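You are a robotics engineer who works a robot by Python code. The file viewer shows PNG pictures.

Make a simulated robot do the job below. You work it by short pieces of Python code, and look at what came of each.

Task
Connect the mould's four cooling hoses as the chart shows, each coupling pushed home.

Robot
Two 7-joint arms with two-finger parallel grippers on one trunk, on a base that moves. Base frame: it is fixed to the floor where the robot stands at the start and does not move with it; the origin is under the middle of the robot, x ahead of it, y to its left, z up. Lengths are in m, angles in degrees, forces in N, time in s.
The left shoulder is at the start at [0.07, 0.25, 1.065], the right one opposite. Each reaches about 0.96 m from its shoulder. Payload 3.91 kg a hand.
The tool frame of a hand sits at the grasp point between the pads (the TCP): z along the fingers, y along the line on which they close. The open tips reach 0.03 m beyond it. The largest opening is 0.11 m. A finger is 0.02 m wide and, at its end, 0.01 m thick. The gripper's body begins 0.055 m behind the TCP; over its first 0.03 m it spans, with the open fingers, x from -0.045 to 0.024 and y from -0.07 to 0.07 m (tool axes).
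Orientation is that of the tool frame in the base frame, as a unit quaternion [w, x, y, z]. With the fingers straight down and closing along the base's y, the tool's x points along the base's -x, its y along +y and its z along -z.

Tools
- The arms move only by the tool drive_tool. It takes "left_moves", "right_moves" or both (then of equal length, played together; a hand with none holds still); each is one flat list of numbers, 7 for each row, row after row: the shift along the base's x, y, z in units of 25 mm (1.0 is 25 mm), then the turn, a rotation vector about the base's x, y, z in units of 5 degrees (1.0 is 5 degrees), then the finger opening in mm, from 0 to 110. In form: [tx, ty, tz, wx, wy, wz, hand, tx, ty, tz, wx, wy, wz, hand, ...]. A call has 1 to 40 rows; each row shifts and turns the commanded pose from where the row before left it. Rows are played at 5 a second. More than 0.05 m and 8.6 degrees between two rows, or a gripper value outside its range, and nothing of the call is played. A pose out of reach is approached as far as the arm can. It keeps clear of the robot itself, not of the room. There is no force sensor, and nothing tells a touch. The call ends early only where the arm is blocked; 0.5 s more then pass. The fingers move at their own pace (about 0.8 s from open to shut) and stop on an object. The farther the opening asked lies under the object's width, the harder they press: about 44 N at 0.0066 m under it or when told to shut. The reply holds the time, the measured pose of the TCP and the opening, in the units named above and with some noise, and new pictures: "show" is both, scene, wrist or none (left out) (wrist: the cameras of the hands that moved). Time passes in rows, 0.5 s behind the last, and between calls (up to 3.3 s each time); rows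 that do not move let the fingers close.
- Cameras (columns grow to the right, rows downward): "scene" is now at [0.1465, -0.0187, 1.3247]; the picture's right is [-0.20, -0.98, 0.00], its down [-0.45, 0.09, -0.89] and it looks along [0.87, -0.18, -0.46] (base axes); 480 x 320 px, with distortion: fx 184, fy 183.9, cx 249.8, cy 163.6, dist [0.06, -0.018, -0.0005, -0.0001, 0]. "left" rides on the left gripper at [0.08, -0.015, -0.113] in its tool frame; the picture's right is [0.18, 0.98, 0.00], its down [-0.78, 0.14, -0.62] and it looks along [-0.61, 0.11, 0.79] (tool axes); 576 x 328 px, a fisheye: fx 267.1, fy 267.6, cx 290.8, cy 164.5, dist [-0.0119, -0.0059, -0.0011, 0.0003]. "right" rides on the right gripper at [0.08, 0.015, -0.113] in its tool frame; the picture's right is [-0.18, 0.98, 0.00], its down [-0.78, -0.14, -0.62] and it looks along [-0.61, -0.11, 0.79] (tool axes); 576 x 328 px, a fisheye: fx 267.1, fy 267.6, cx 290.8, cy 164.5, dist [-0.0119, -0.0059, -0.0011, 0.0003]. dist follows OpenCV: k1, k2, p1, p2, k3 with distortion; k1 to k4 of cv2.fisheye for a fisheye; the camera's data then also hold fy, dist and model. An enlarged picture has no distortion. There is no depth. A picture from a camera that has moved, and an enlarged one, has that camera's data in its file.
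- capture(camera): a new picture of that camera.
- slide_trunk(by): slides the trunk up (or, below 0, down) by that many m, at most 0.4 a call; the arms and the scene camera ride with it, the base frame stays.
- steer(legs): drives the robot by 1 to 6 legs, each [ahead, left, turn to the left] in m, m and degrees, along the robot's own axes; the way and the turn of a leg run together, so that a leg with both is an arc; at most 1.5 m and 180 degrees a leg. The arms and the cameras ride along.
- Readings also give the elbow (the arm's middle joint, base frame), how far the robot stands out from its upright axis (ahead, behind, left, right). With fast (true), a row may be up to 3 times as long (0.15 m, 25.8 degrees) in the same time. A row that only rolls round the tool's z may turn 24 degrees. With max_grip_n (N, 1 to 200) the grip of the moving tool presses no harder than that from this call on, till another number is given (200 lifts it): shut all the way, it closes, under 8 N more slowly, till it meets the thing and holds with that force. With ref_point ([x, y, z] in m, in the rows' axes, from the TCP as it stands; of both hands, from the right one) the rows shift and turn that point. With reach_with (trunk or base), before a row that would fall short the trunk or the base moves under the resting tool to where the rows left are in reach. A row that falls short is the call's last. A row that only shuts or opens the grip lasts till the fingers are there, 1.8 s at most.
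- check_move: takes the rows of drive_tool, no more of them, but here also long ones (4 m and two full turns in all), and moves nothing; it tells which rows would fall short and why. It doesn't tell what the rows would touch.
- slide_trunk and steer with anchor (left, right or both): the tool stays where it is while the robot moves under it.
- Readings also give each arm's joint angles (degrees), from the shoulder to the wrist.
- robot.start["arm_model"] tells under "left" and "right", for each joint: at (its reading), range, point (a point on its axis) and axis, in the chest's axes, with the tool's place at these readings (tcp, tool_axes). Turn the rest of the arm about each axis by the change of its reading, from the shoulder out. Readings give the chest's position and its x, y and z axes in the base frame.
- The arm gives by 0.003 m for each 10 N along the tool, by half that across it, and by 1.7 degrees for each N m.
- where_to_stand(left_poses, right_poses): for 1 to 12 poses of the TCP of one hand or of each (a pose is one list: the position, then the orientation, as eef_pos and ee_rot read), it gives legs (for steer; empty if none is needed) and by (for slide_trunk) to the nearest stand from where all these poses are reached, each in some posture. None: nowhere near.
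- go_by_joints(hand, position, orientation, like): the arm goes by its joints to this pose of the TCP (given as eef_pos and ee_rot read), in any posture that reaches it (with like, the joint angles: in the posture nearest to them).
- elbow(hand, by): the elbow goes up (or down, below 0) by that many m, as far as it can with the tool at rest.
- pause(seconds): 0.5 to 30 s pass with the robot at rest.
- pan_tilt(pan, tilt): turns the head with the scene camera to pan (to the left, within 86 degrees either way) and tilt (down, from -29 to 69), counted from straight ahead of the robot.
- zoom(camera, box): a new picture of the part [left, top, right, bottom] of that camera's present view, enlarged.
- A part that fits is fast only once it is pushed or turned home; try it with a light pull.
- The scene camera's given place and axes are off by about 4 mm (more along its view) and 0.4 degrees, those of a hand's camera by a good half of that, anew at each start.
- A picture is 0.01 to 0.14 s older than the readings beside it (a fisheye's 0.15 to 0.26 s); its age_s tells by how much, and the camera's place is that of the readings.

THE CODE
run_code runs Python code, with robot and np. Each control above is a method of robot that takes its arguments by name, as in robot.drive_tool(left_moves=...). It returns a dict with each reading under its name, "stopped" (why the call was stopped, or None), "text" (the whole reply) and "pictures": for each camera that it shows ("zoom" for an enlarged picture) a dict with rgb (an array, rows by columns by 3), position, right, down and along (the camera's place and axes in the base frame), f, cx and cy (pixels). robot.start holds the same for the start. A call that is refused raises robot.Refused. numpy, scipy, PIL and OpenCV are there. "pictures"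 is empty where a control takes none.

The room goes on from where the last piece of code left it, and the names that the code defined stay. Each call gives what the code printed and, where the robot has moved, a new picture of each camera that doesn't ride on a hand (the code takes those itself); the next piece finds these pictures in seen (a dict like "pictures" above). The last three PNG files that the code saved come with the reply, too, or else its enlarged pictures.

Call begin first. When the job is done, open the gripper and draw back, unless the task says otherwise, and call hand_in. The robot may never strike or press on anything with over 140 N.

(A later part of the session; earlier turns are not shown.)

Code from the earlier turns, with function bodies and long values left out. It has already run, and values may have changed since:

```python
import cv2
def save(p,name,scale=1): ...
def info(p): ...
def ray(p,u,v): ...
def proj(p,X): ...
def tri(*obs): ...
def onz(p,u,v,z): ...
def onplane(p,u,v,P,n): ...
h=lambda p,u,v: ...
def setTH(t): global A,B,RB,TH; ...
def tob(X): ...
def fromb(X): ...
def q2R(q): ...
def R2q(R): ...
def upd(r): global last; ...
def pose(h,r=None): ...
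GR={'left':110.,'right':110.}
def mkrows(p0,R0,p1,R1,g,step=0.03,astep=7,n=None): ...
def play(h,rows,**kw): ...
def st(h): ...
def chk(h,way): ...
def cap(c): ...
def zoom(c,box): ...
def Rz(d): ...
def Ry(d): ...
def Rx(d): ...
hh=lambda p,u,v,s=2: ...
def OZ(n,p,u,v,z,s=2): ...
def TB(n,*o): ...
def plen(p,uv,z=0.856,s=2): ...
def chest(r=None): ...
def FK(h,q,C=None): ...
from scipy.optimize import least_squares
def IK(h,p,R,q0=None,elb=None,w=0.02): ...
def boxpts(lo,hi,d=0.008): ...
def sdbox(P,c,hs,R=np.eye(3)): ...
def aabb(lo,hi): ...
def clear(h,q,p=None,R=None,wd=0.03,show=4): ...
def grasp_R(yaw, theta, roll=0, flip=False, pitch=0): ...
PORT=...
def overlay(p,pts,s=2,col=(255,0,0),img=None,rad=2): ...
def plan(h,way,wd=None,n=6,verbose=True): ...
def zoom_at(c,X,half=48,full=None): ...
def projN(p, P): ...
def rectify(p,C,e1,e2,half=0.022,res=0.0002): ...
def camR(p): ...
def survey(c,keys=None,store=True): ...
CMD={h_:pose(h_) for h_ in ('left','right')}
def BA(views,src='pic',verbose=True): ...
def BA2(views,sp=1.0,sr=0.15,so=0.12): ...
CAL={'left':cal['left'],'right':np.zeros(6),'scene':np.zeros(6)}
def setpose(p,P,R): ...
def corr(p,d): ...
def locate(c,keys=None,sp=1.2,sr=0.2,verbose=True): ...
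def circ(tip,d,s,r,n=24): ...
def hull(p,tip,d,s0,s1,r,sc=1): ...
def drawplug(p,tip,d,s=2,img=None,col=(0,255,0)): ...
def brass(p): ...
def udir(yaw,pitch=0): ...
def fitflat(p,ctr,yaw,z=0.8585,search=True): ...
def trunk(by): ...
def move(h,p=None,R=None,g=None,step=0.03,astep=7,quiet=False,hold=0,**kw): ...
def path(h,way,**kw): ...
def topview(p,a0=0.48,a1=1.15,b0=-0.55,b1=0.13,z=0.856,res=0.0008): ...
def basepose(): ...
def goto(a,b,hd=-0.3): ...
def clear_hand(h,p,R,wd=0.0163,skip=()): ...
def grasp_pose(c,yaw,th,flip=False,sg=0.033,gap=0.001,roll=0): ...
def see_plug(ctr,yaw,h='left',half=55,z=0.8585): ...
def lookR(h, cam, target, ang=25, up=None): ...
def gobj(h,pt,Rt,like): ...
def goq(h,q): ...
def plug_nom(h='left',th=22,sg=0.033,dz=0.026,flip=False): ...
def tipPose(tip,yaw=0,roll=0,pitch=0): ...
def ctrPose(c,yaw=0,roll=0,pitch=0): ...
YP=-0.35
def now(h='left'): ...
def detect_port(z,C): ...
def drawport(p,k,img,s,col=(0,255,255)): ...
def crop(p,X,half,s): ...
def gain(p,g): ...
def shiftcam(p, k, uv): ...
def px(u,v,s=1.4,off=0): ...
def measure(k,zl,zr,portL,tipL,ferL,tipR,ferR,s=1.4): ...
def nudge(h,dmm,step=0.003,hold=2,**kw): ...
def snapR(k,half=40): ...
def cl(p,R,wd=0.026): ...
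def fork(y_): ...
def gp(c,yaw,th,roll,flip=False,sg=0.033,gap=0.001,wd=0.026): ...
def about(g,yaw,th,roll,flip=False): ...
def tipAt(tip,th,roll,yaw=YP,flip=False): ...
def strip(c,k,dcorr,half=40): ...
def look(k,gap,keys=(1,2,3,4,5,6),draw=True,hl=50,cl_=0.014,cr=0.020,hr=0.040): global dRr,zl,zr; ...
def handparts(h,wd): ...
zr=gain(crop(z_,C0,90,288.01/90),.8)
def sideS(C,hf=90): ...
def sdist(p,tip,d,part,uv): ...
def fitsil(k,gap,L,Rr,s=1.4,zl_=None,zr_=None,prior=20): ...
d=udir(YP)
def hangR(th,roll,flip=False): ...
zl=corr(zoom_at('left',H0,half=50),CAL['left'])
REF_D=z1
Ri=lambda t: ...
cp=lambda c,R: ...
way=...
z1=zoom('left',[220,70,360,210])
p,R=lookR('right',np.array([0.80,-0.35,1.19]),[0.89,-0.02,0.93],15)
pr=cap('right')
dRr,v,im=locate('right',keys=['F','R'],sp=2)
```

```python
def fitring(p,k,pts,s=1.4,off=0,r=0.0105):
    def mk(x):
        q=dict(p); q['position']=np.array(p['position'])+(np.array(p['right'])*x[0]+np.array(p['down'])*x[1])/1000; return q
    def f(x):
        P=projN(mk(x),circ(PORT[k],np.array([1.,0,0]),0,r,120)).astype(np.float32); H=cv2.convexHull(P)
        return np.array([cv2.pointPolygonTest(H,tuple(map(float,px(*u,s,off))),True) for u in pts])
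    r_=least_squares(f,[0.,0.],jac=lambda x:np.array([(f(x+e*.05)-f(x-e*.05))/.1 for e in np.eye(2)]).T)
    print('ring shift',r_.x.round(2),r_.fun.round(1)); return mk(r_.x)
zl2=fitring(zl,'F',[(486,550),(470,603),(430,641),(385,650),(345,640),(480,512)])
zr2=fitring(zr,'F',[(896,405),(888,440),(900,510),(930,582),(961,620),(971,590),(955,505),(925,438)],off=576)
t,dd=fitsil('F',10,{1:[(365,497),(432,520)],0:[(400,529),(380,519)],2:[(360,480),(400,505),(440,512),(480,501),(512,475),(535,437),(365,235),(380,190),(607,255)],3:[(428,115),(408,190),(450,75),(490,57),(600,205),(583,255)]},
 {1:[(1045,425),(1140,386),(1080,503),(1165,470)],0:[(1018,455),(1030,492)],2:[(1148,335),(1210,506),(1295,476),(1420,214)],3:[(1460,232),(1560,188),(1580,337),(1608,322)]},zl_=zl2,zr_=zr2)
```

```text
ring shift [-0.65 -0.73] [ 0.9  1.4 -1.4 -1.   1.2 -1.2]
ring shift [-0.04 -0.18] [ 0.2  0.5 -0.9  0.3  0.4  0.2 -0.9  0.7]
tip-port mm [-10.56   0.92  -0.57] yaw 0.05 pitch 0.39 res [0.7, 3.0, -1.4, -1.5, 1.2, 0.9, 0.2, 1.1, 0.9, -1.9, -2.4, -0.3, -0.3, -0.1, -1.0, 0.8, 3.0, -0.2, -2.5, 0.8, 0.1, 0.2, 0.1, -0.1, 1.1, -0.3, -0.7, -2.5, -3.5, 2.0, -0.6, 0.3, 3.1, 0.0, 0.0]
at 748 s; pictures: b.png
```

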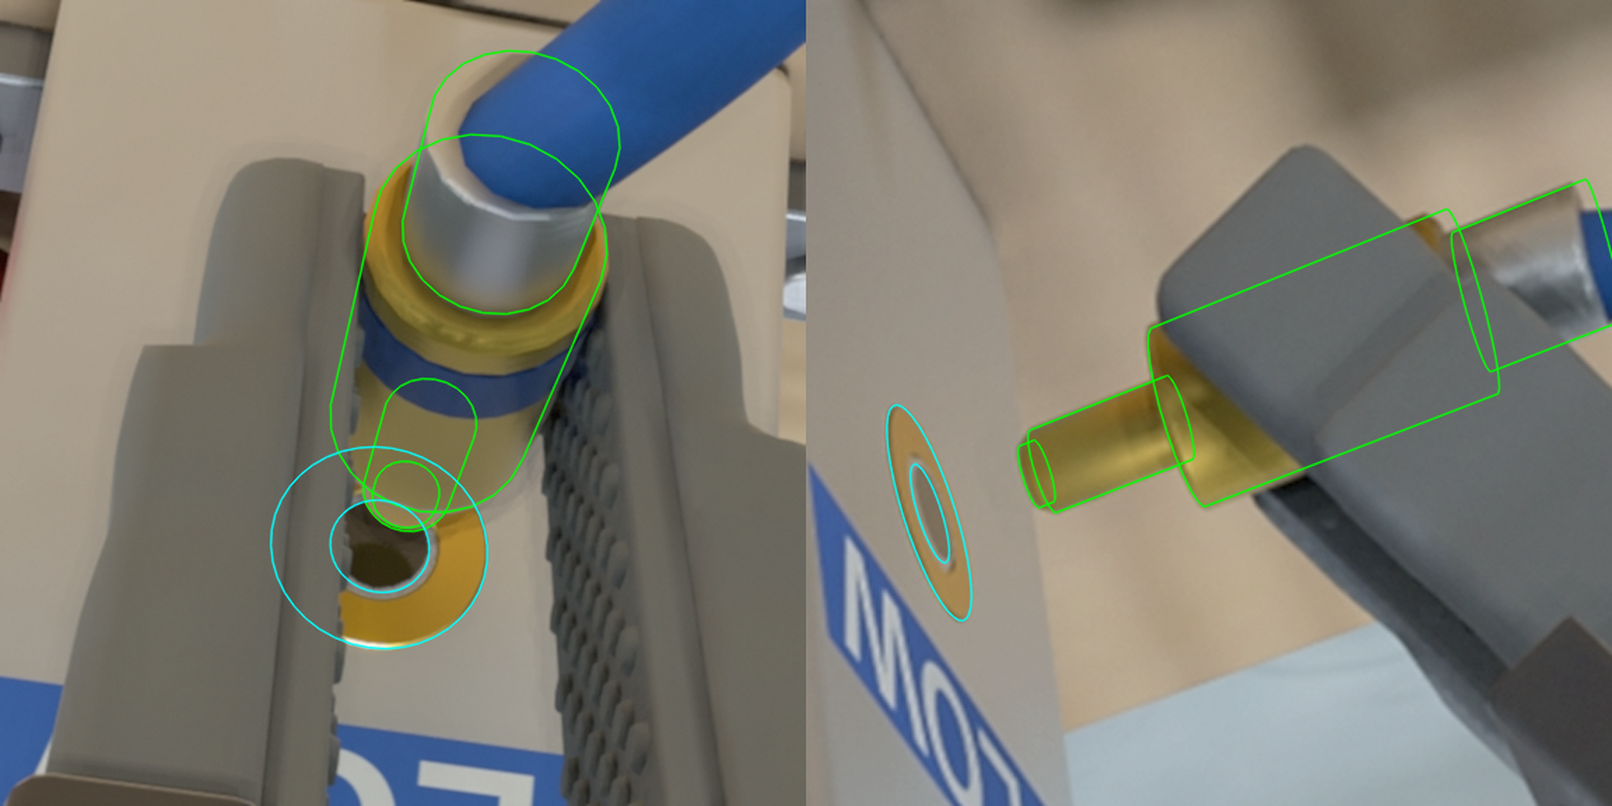

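```python
nudge('left',[7.5,-0.9,0.55])
look('F',3,keys=('R',),hr=0.044,cr=0.020,hl=50)
```

```text
left p [ 0.8621 -0.0211  0.9365] x [-0.867  0.003 -0.498] y [ 0.006  1.    -0.004] z [ 0.498 -0.006 -0.867] w 0.0162 q [58.0, 34.0, -89.0, 86.0, 34.0, -57.0, 69.0] elb [0.555 0.259 1.231]
locate right ['R'] [-1.61 -0.61 -0.13  0.04 -0.11 -0.03] res 0.01
at 749 s; pictures: scene, b.png
```

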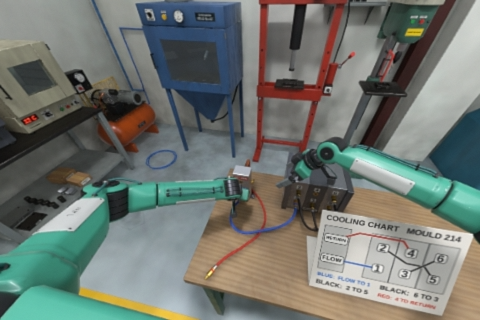

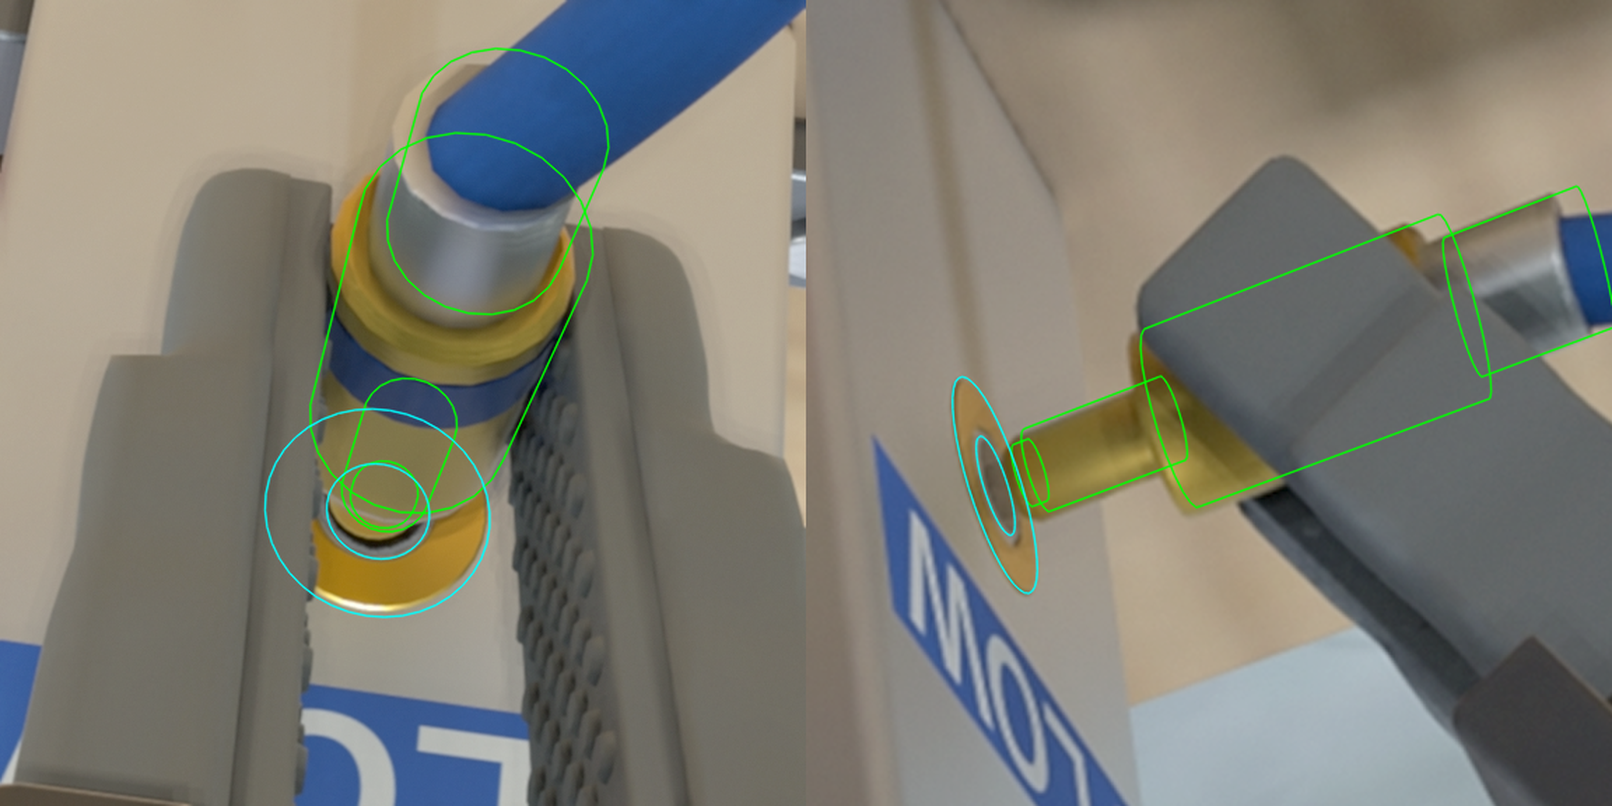

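```python
nudge('left',[0,0.5,-0.5],hold=1,quiet=True)
nudge('left',d*10,step=0.002); i1=snapR('F')
save(i1,'b.png',1.5); now()
```

```text
left p [ 0.8698 -0.0216  0.9368] x [-0.869  0.003 -0.496] y [ 0.006  1.    -0.005] z [ 0.496 -0.008 -0.868] w 0.0162 q [58.0, 34.0, -89.0, 84.0, 35.0, -56.0, 68.0] elb [0.559 0.254 1.233]
  clear [(12, 'fing', 'manif'), (22, 'body', 'manif'), (56, 'fing', 'bench'), (62, 'flange', 'manif')]
at 751 s; pictures: scene, b.png
```

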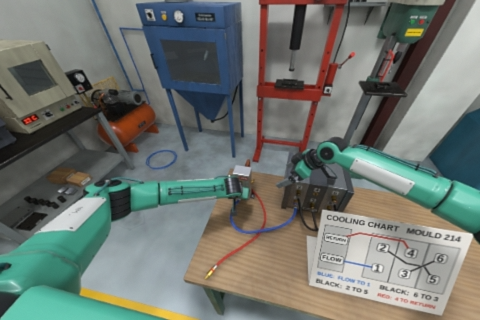

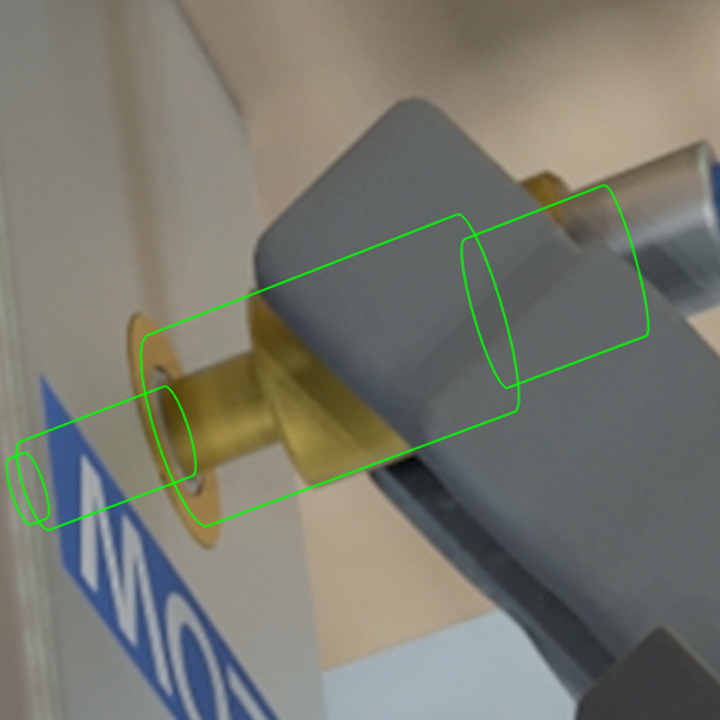

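```python
nudge('left',d*14,step=0.002); i1=snapR('F'); now()
nudge('left',d*2.5,step=0.002); i2=snapR('F'); now()
save(np.hstack([i1,i2]),'b.png',1.5)
z1=zoom('left',[220,70,360,210])
save(np.hstack([REF_D['rgb'],z1['rgb']]),'a.png',1.3)
```

```text
left p [ 0.881  -0.0195  0.9374] x [-0.874  0.003 -0.486] y [ 0.004  1.    -0.001] z [ 0.486 -0.003 -0.874] w 0.0162 q [58.0, 32.0, -89.0, 82.0, 37.0, -56.0, 66.0] elb [0.565 0.246 1.233]
  clear [(1, 'fing', 'manif'), (10, 'body', 'manif'), (49, 'flange', 'manif'), (56, 'fing', 'bench')]
left p [ 0.881  -0.0195  0.9374] x [-0.874  0.002 -0.485] y [ 0.004  1.    -0.003] z [ 0.485 -0.005 -0.874] w 0.0162 q [58.0, 32.0, -89.0, 81.0, 37.0, -56.0, 66.0] elb [0.565 0.25  1.232]
  clear [(1, 'fing', 'manif'), (10, 'body', 'manif'), (49, 'flange', 'manif'), (56, 'fing', 'bench')]
at 754 s; pictures: scene, b.png, a.png
```

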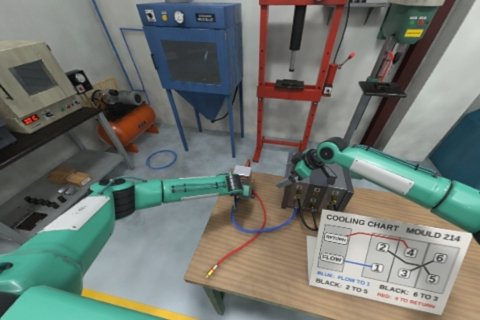

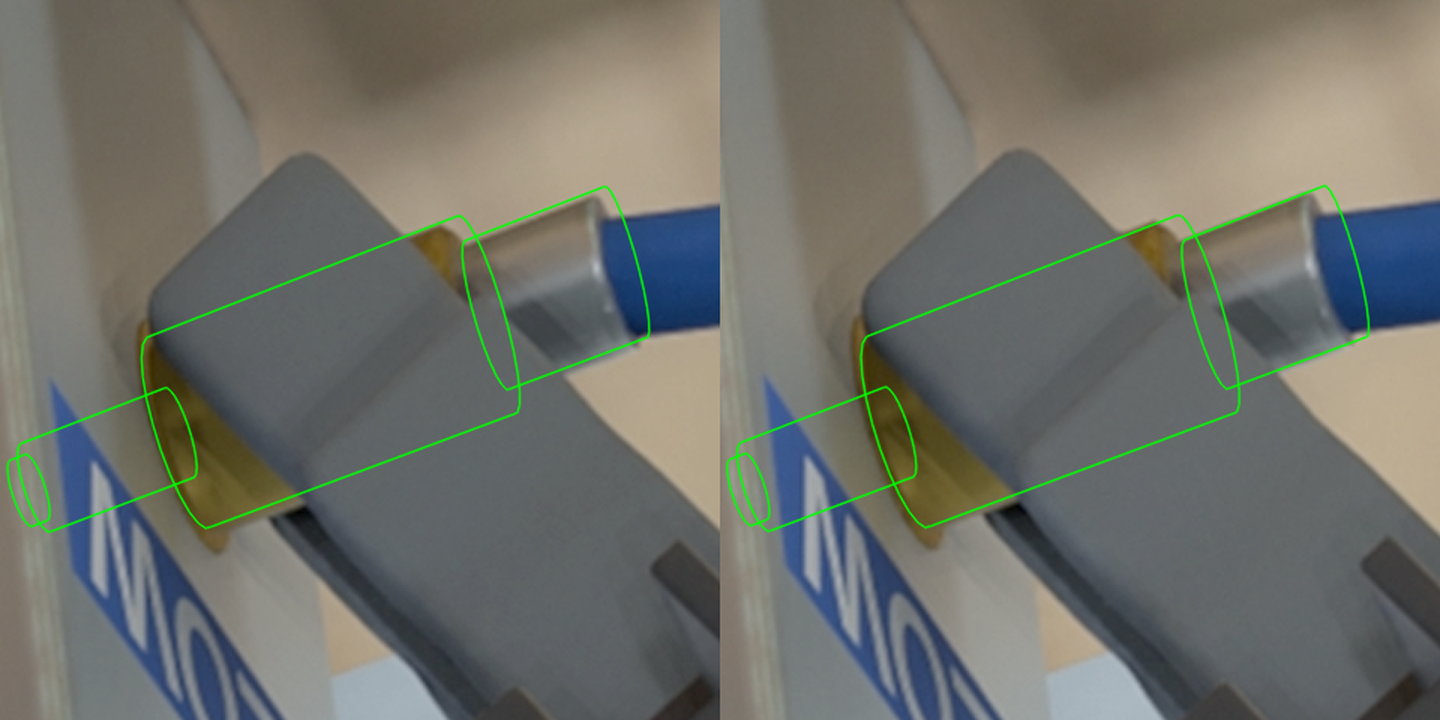

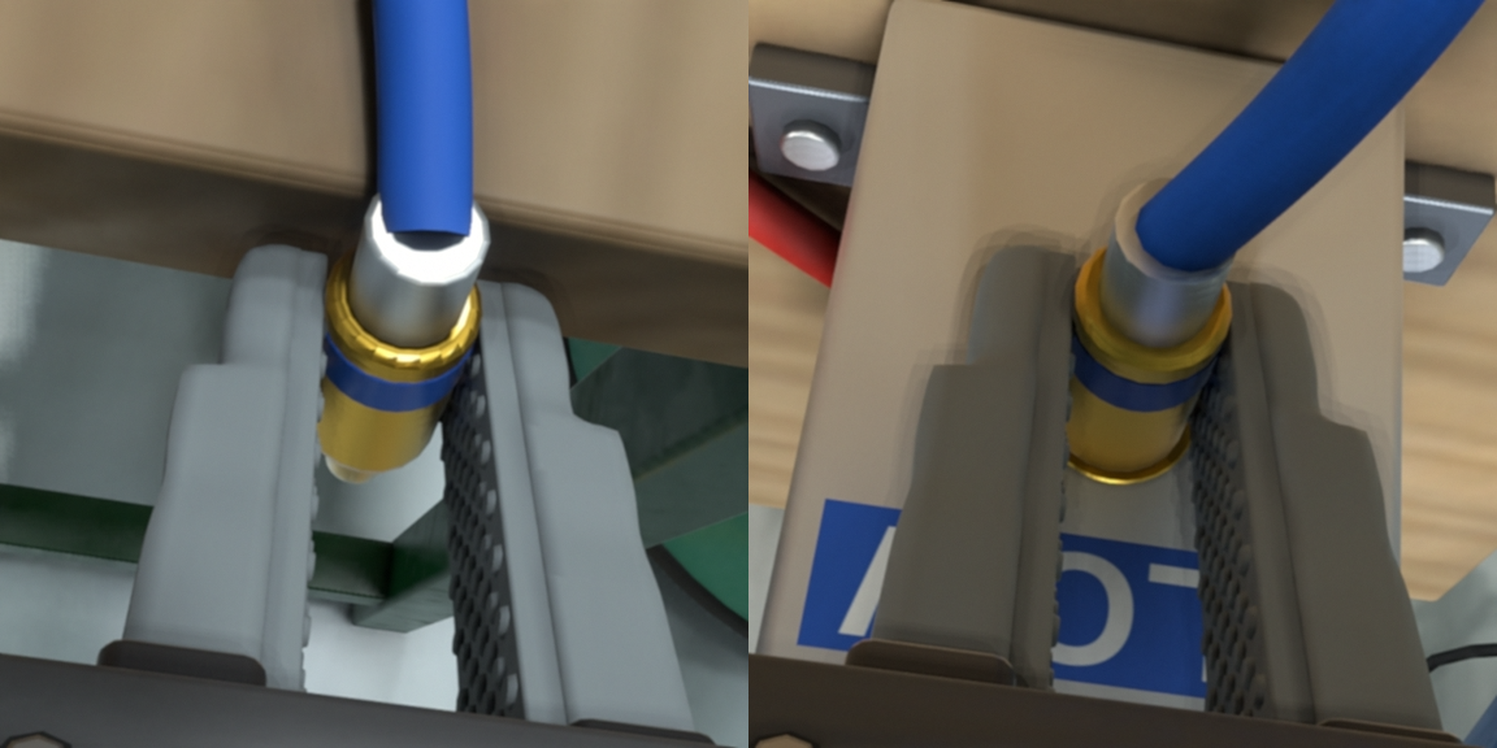

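```python
nudge('left',-d*12,step=0.003); i1=snapR('F')
nudge('left',d*3.5,step=0.003,quiet=True)
move('left',g=28,hold=3,quiet=True)
p,R=CMD['left']; move('left',p-R[:,2]*0.06,R,step=0.008,hold=1); now()
dRr,_,_=locate('right',keys=['R'],sp=2)
save(strip('right','F',dRr),'b.png',1.4); save(i1,'a.png')
```

```text
left p [ 0.8807 -0.0194  0.9369] x [-0.867 -0.001 -0.498] y [ 0.001  1.    -0.003] z [ 0.498 -0.003 -0.867] w 0.0162 q [58.0, 33.0, -88.0, 83.0, 35.0, -56.0, 67.0] elb [0.56  0.249 1.23 ]
left p [ 0.8505 -0.0192  0.9899] x [-0.867  0.004 -0.498] y [ 0.005  1.    -0.002] z [ 0.498 -0.004 -0.867] w 0.0281 q [60.0, 38.0, -88.0, 94.0, 36.0, -63.0, 69.0] elb [0.553 0.277 1.255]
  clear [(31, 'fing', 'manif'), (43, 'body', 'manif'), (99, 'flange', 'manif'), (109, 'fing', 'bench')]
locate right ['R'] [-0.79 -0.33 -0.07  0.02 -0.05 -0.02] res 0.0
at 760 s; pictures: scene, b.png, a.png
```

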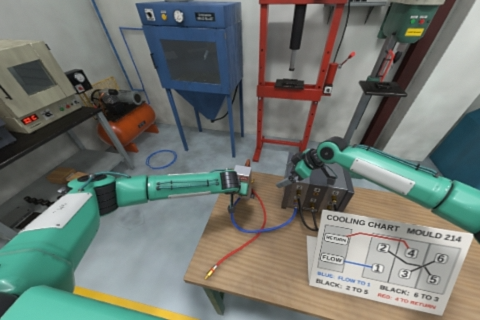

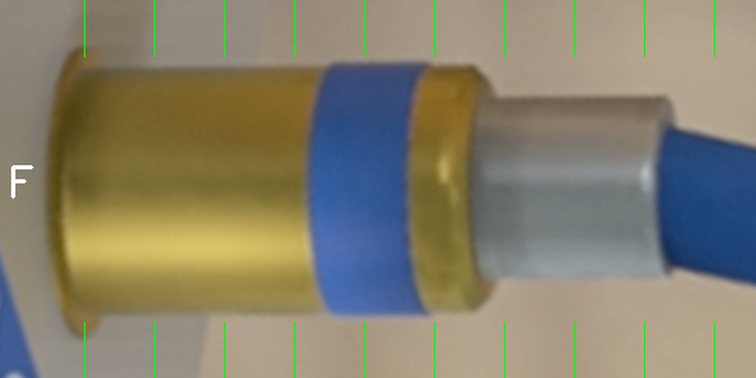

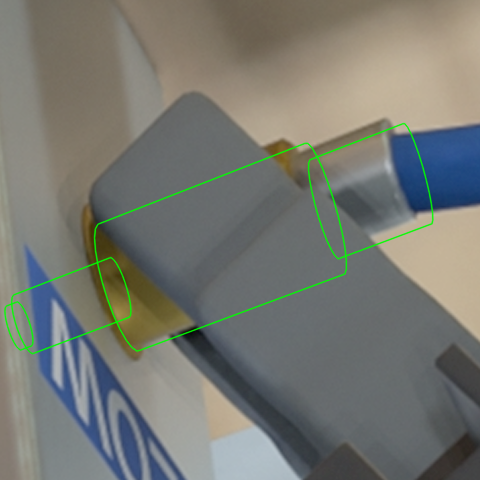

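```python
R=grasp_R(0,10,0)
way=[(np.array([0.78,-0.02,1.10]),grasp_R(0,25,0)),(np.array([0.72,-0.04,1.17]),R)]
print(plan('left',way)); path('left',way,step=0.025,hold=2)
pl=corr(cap('left'),CAL['left']); save(pl,'a.png',2); save(topview(pl),'b.png')
zs=zoom('scene',[190,160,370,280]); save(zs,'c.png',2)
```

```text
plan [ 0.78 -0.02  1.1 ] err 0.0 q [67.0, 44.0, -84.0, 113.0, 47.0, -78.0, 72.0] min (43, 'fing', 'manif')
 plan [ 0.72 -0.04  1.17] err 0.0 q [74.0, 43.0, -80.0, 118.0, 69.0, -92.0, 73.0] min (120, 'fing', 'manif')
(43, 'fing', 'manif')
left p [ 0.7814 -0.0209  1.1011] x [-0.907 -0.001 -0.42 ] y [-0.001  1.     0.001] z [ 0.42   0.001 -0.907] w 0.0281 q [68.0, 44.0, -85.0, 113.0, 47.0, -78.0, 72.0] elb [0.545 0.317 1.302]
left p [ 0.7234 -0.0419  1.1687] x [-0.986 -0.003 -0.168] y [-0.004  1.     0.   ] z [ 0.168  0.001 -0.986] w 0.0281 q [74.0, 43.0, -80.0, 118.0, 70.0, -92.0, 73.0] elb [0.565 0.304 1.336]
at 764 s; pictures: scene, a.png, b.png, c.png
```

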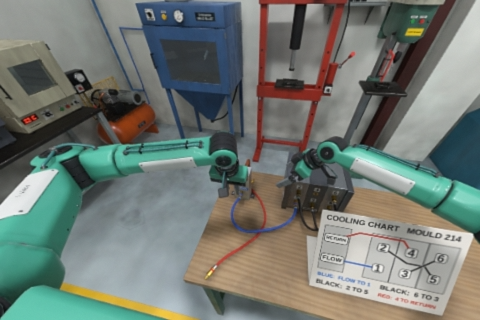

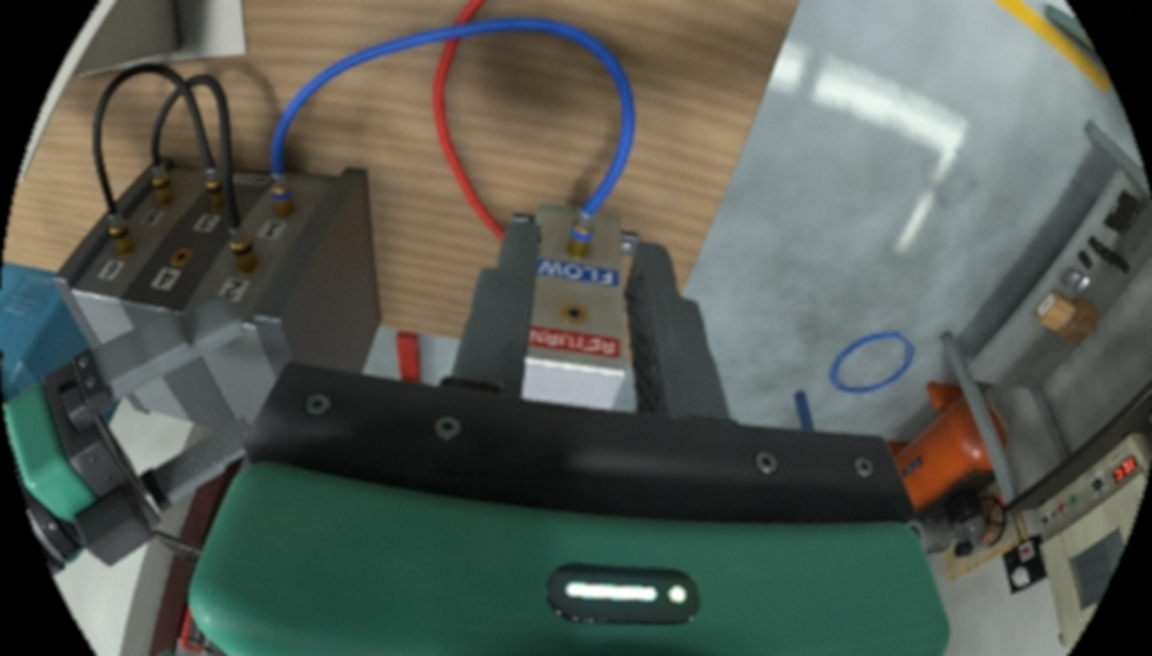

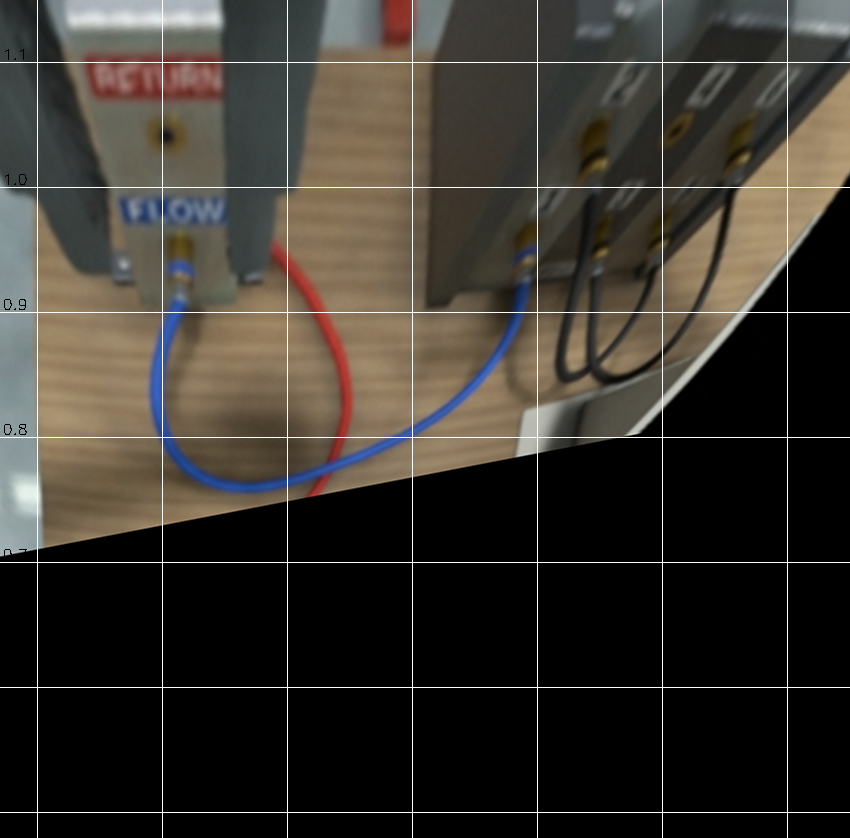

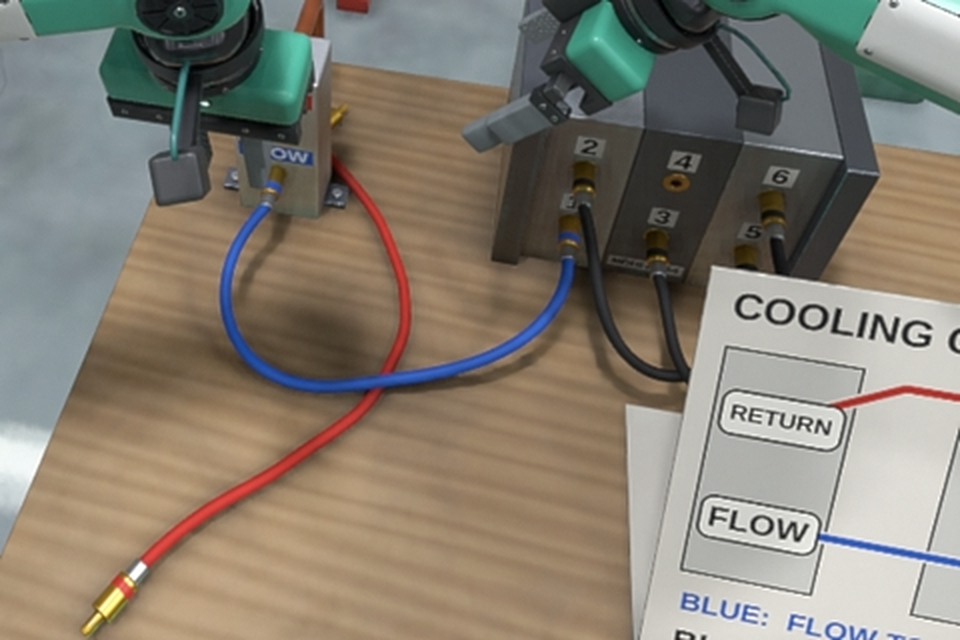

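```python
pR,RR=lookR('right',np.array([0.74,-0.50,1.38]),[0.80,-0.20,0.90],20)
print(plan('right',[(pR,RR)],wd=0.11))
path('right',[(pR,RR)],step=0.03)
c0=np.array([0.555,0.03,0.8585]); y0=150
p,R,dz=gp(c0,y0,14,0,True)
R0=CMD['left'][1]
way=[(np.array([0.62,0.0,1.10]),grasp_R(y0+30,0,0,True)),(p-R[:,2]*0.08,R),(p,R)]
print(plan('left',way,wd=0.03)); chk('left',way)
```

```text
plan [ 0.775 -0.402  1.287] err 0.0 q [91.0, 49.0, -83.0, 104.0, 98.0, -86.0, -22.0] min (81, 'fing', 'mould')
(81, 'fing', 'mould')
right p [ 0.7751 -0.4033  1.2875] x [-0.186 -0.957 -0.22 ] y [-0.982  0.191  0.001] z [ 0.041  0.216 -0.975] w 0.1099 q [90.0, 49.0, -82.0, 105.0, 97.0, -86.0, -22.0] elb [ 0.545 -0.738  1.424]
 plan [0.62 0.   1.1 ] err 0.0 q [65.0, 52.0, -85.0, 127.0, 69.0, -88.0, 75.0] min (202, 'fing', 'manif')
 plan [0.576 0.018 0.96 ] err 0.0 q [57.0, 47.0, -97.0, 115.0, 65.0, -83.0, 43.0] min (79, 'fing', 'bench')
 plan [0.559 0.027 0.883] err 0.0 q [51.0, 45.0, -100.0, 108.0, 59.0, -76.0, 41.0] min (1, 'fing', 'bench')
(1, 'fing', 'bench')
5 rows: every row is in reach
at 766 s; pictures: scene
```

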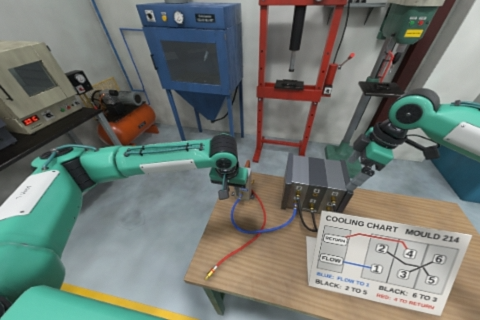

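```python
GR['left']=30
path('left',way[:2],step=0.025,hold=2)
c,yw,img=see_plug(c0,y0); save(img,'b.png',1.5)
save(cap('left'),'a.png',1.5)
```

```text
left p [ 0.6232 -0.0009  1.0988] x [-1.     0.     0.001] y [ 0.     1.    -0.004] z [-0.001 -0.004 -1.   ] w 0.0305 q [64.0, 52.0, -84.0, 127.0, 69.0, -88.0, 75.0] elb [0.505 0.356 1.306]
left p [0.5782 0.0171 0.9603] x [-0.839  0.486  0.246] y [ 0.501  0.865 -0.   ] z [-0.213  0.123 -0.969] w 0.0305 q [55.0, 47.0, -94.0, 115.0, 65.0, -85.0, 42.0] elb [0.502 0.328 1.255]
plug [0.5523 0.0159 0.8585] 153.7
at 770 s; pictures: scene, b.png, a.png
```

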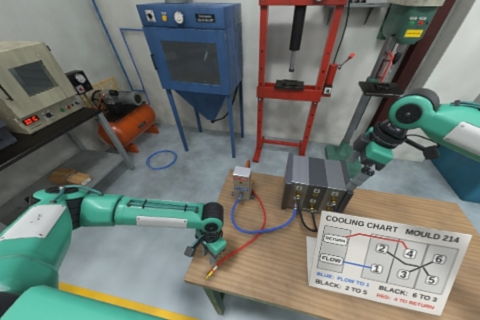

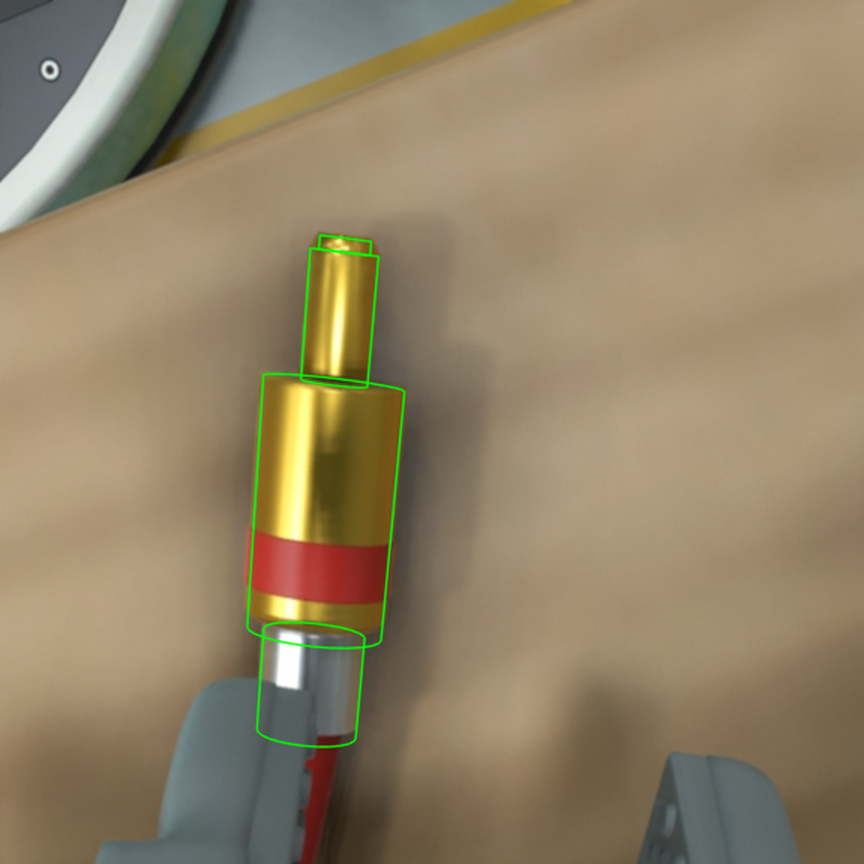

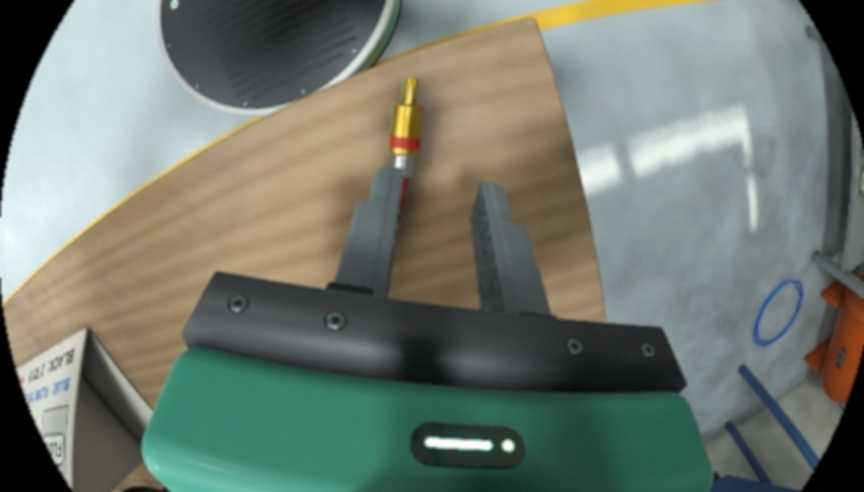

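```python
for th in (10,14,18,22,26):
    G=dict(th=th,sg=0.033,dz=0.024,flip=True)
    for roll in (0,15):
        p,R=tipPose(PORT[4]+udir(YP)*0.016,YP,roll); q,e=IK('left',p,R,[80,30,-90,100,40,-70,-100])
        p2,R2=tipPose(PORT[4]-udir(YP)*0.036,YP,roll); q2,e2=IK('left',p2,R2,q)
        print(th,roll,round(e,1),q.round().tolist(),clear('left',q,p,R,wd=0.028),'|',clear('left',q2,p2,R2,wd=0.017,show=2))
```

```text
10 0 0.0 [67.0, -18.0, -83.0, 32.0, 58.0, -73.0, -127.0] [(7, 'fing', 'mould'), (12, 'body', 'mould'), (43, 'body', 'plateR'), (44, 'body', 'plateL')] | [(23, 'body', 'chart'), (35, 'flange', 'chart')]
10 15 0.0 [65.0, -8.0, -80.0, 46.0, 64.0, -64.0, -125.0] [(7, 'body', 'mould'), (7, 'fing', 'mould'), (21, 'body', 'plateL'), (54, 'cam', 'mould')] | [(24, 'body', 'chart'), (35, 'flange', 'chart')]
14 0 0.0 [67.0, -16.0, -86.0, 39.0, 56.0, -71.0, -122.0] [(7, 'fing', 'mould'), (17, 'body', 'mould'), (43, 'body', 'plateR'), (44, 'body', 'plateL')] | [(14, 'body', 'chart'), (25, 'flange', 'chart')]
14 15 0.0 [65.0, -6.0, -83.0, 50.0, 60.0, -61.0, -120.0] [(7, 'fing', 'mould'), (13, 'body', 'mould'), (21, 'body', 'plateL'), (57, 'cam', 'mould')] | [(15, 'body', 'chart'), (25, 'flange', 'chart')]
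18 0 0.0 [67.0, -14.0, -88.0, 43.0, 53.0, -70.0, -117.0] [(7, 'fing', 'mould'), (21, 'body', 'mould'), (43, 'body', 'plateR'), (44, 'wrist', 'chart')] | [(4, 'body', 'chart'), (15, 'flange', 'chart')]
18 15 0.0 [65.0, -5.0, -86.0, 54.0, 56.0, -59.0, -114.0] [(7, 'fing', 'mould'), (18, 'body', 'mould'), (22, 'body', 'plateL'), (45, 'wrist', 'chart')] | [(4, 'body', 'chart'), (15, 'flange', 'chart')]
22 0 0.0 [67.0, -12.0, -91.0, 47.0, 50.0, -69.0, -112.0] [(7, 'fing', 'mould'), (26, 'body', 'mould'), (30, 'wrist', 'chart'), (44, 'body', 'plateR')] | [(0, 'body', 'chart'), (6, 'flange', 'chart')]
22 15 0.0 [65.0, -4.0, -88.0, 57.0, 52.0, -58.0, -109.0] [(7, 'fing', 'mould'), (24, 'body', 'mould'), (25, 'body', 'plateL'), (31, 'wrist', 'chart')] | [(-3, 'body', 'chart'), (6, 'flange', 'chart')]
26 0 0.0 [67.0, -11.0, -93.0, 51.0, 46.0, -68.0, -108.0] [(6, 'fing', 'mould'), (16, 'wrist', 'chart'), (32, 'body', 'mould'), (37, 'fore', 'chart')] | [(-4, 'body', 'chart'), (-4, 'flange', 'chart')]
26 15 0.0 [65.0, -3.0, -90.0, 60.0, 46.0, -56.0, -103.0] [(6, 'fing', 'mould'), (18, 'wrist', 'chart'), (28, 'body', 'plateL'), (30, 'body', 'mould')] | [(-4, 'body', 'chart'), (-2, 'flange', 'chart')]
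at 770 s; pictures: none, as the robot has not moved
```

```python
p,R,dz=gp(c,yw,12,0,True,sg=0.033,wd=0.028)
GR['left']=28
move('left',p-R[:,2]*0.03,R,step=0.012,hold=2)
off=pose('left')[0]-CMD['left'][0]; print('off',off)
c,yw,img=see_plug(c,yw); save(img,'a.png',1.2)
p,R,dz=gp(c,yw,12,0,True,sg=0.033,wd=0.028); print(p,dz)
```

```text
left p [0.5632 0.0094 0.9127] x [-0.875  0.434  0.215] y [ 0.444  0.896 -0.   ] z [-0.193  0.095 -0.977] w 0.0284 q [50.0, 46.0, -95.0, 112.0, 59.0, -80.0, 46.0] elb [0.492 0.324 1.231]
off [ 0.0016 -0.0019  0.0009]
plug [0.5526 0.0138 0.8585] 153.3
[0.5563 0.012  0.8824] 0.02445801115521244
at 771 s; pictures: scene, a.png
```

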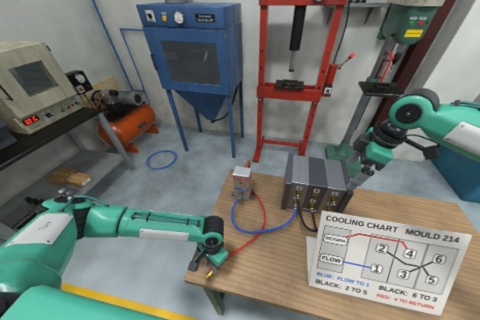

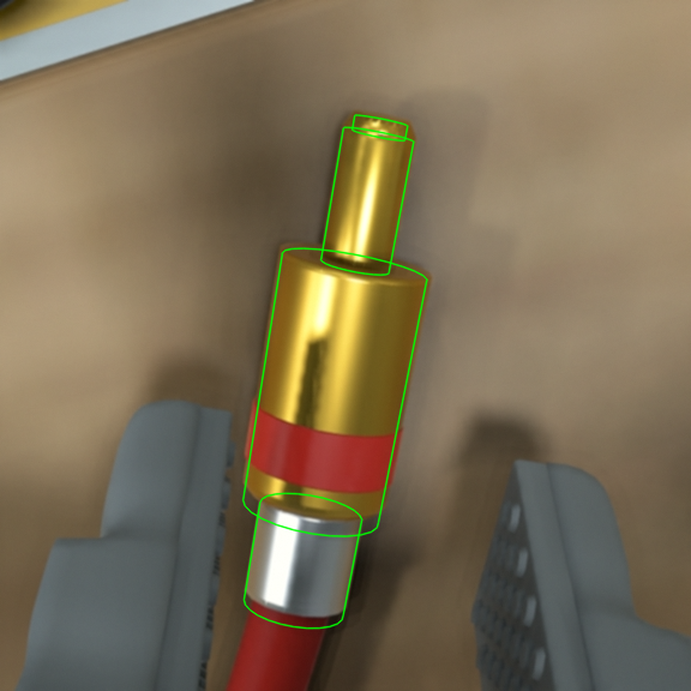

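```python
move('left',p-off,R,step=0.006,hold=2)
z0=zoom('left',[220,40,380,200])
move('left',g=0,hold=4)
REF_E=zoom('left',[220,40,380,200])
save(np.hstack([z0['rgb'],REF_E['rgb']]),'b.png',1.3)
G=dict(th=12,sg=0.033,dz=0.0245,flip=True)
```

```text
left p [0.5558 0.0133 0.8821] x [-0.875  0.434  0.215] y [ 0.444  0.896 -0.   ] z [-0.193  0.095 -0.977] w 0.0284 q [48.0, 45.0, -96.0, 109.0, 56.0, -77.0, 45.0] elb [0.488 0.317 1.22 ]
left p [0.5557 0.013  0.8823] x [-0.875  0.434  0.215] y [ 0.444  0.896 -0.   ] z [-0.193  0.095 -0.977] w 0.0164 q [48.0, 45.0, -96.0, 109.0, 56.0, -77.0, 45.0] elb [0.484 0.316 1.218]
at 774 s; pictures: scene, b.png
```

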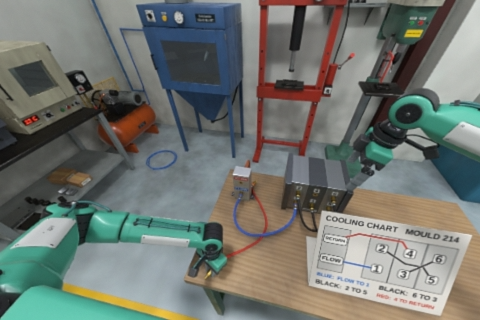

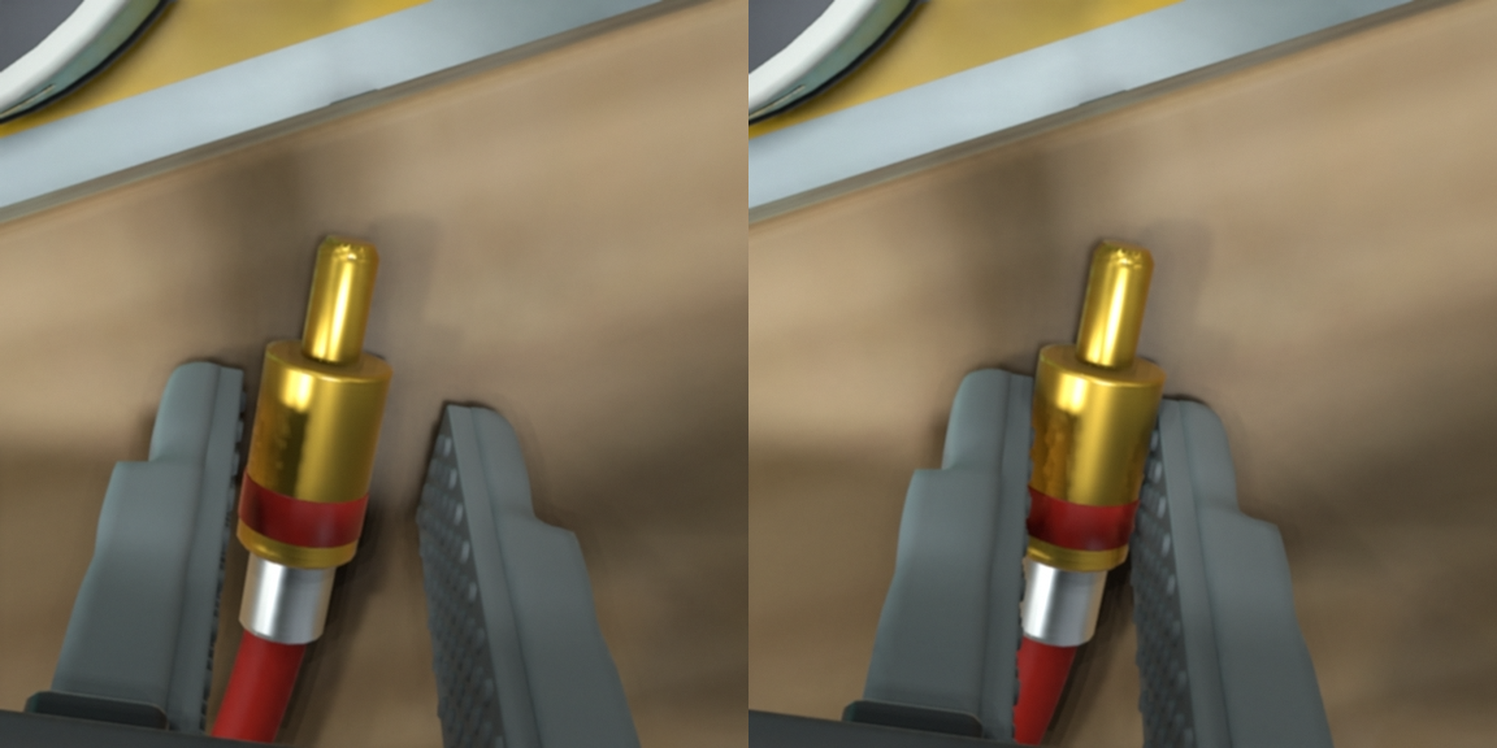

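```python
way=[ctrPose([0.55,0.012,0.90],153,0),ctrPose([0.53,-0.07,0.96],168,0)]
print(plan('left',way,wd=0.017)); path('left',way,step=0.012,hold=1)
goto(0.045,-0.20,0.0); now('right')
zs=zoom_at('scene',[0.80,-0.12,0.86],half=60); save(zs,'a.png',2)
```

```text
plan [0.555 0.01  0.924] err 0.0 q [50.0, 46.0, -95.0, 114.0, 59.0, -81.0, 47.0] min (8, 'fing', 'bench')
 plan [ 0.535 -0.071  0.984] err 0.0 q [51.0, 38.0, -90.0, 121.0, 62.0, -89.0, 71.0] min (53, 'fing', 'bench')
(8, 'fing', 'bench')
left p [0.5562 0.0098 0.9229] x [-0.871  0.442  0.215] y [ 0.451  0.892 -0.003] z [-0.193  0.094 -0.977] w 0.0164 q [50.0, 46.0, -95.0, 115.0, 59.0, -81.0, 47.0] elb [0.489 0.326 1.234]
left p [ 0.5376 -0.0725  0.9841] x [-0.957  0.2    0.208] y [0.205 0.979 0.002] z [-0.204  0.045 -0.978] w 0.0164 q [50.0, 38.0, -89.0, 121.0, 62.0, -90.0, 71.0] elb [0.516 0.287 1.213]
base 0.0491 -0.1981 0.1
left pred-read [ 0.0005  0.0006 -0.0003]
right pred-read [ 0.0016  0.0006 -0.0003]
  clear [(145, 'fing', 'chart'), (222, 'body', 'chart'), (228, 'fing', 'guss'), (282, 'cam', 'chart')]
at 781 s; pictures: scene, a.png
```

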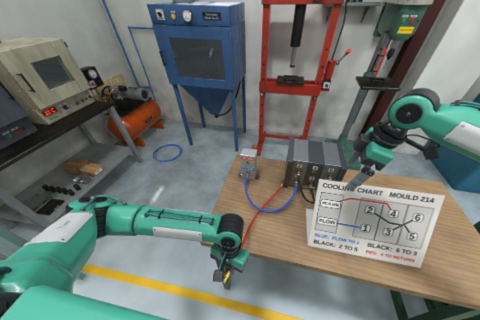

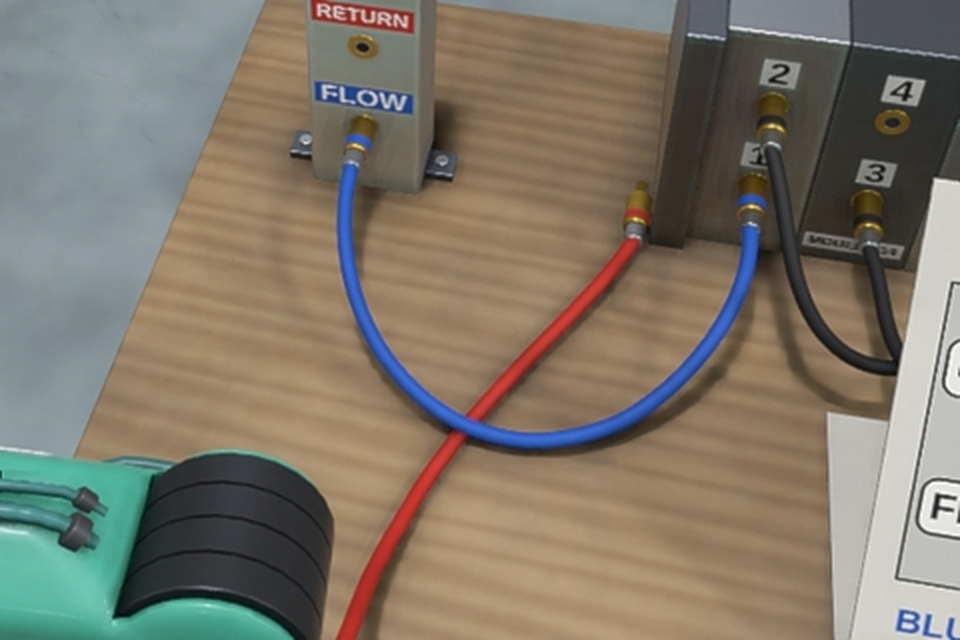

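```python
p,R=CMD['left']; move('left',p+[0,0,0.04],R,step=0.015,quiet=True)
goto(-0.08,-0.20,0.0)
zs=zoom_at('scene',[0.76,-0.12,0.86],half=54); save(zs,'a.png',2)
```

```text
base -0.0835 -0.1995 0.0
left pred-read [-0.0045 -0.0009 -0.0002]
right pred-read [-0.0041 -0.001  -0.0007]
at 786 s; pictures: scene, a.png
```

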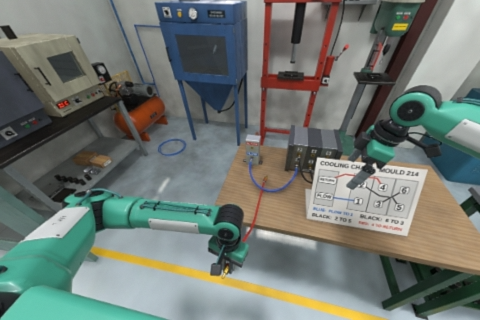

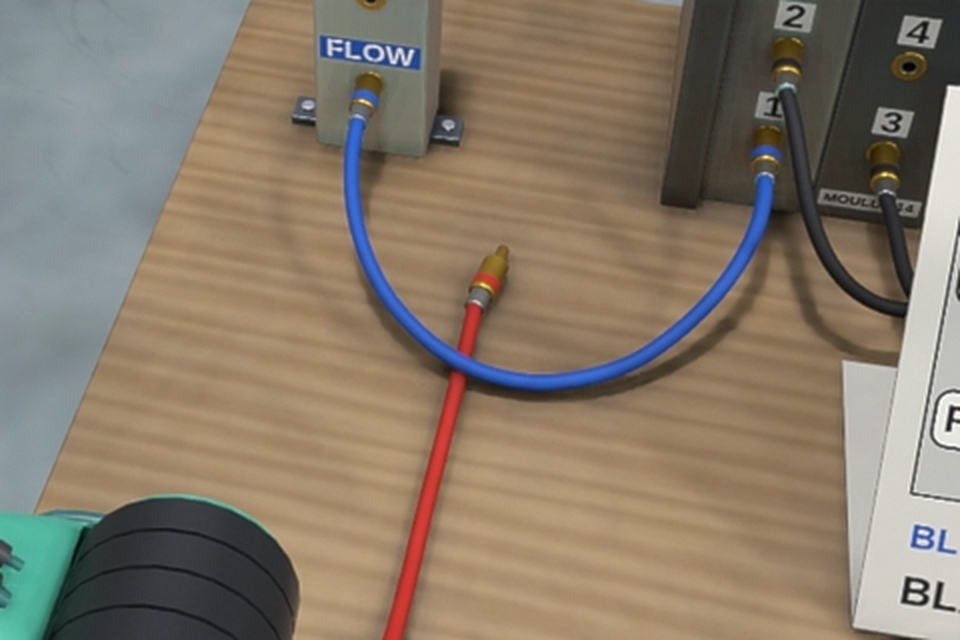

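```python
p,R=CMD['left']; print(plan('left',[(p+[0,0,0.16],R)],wd=0.017))
move('left',p+[0,0,0.16],R,step=0.008,hold=2)
zs=zoom_at('scene',[0.72,-0.12,0.86],half=54); save(zs,'a.png',2)
```

```text
plan [ 0.26  -0.072  1.184] err 0.0 q [66.0, 38.0, -74.0, 134.0, 90.0, -105.0, 83.0] min (291, 'fing', 'bench')
(291, 'fing', 'bench')
left p [ 0.2612 -0.0734  1.183 ] x [-0.956  0.202  0.212] y [0.207 0.978 0.002] z [-0.207  0.046 -0.977] w 0.0164 q [72.0, 39.0, -80.0, 135.0, 91.0, -100.0, 84.0] elb [0.3   0.287 1.32 ]
at 790 s; pictures: scene, a.png
```

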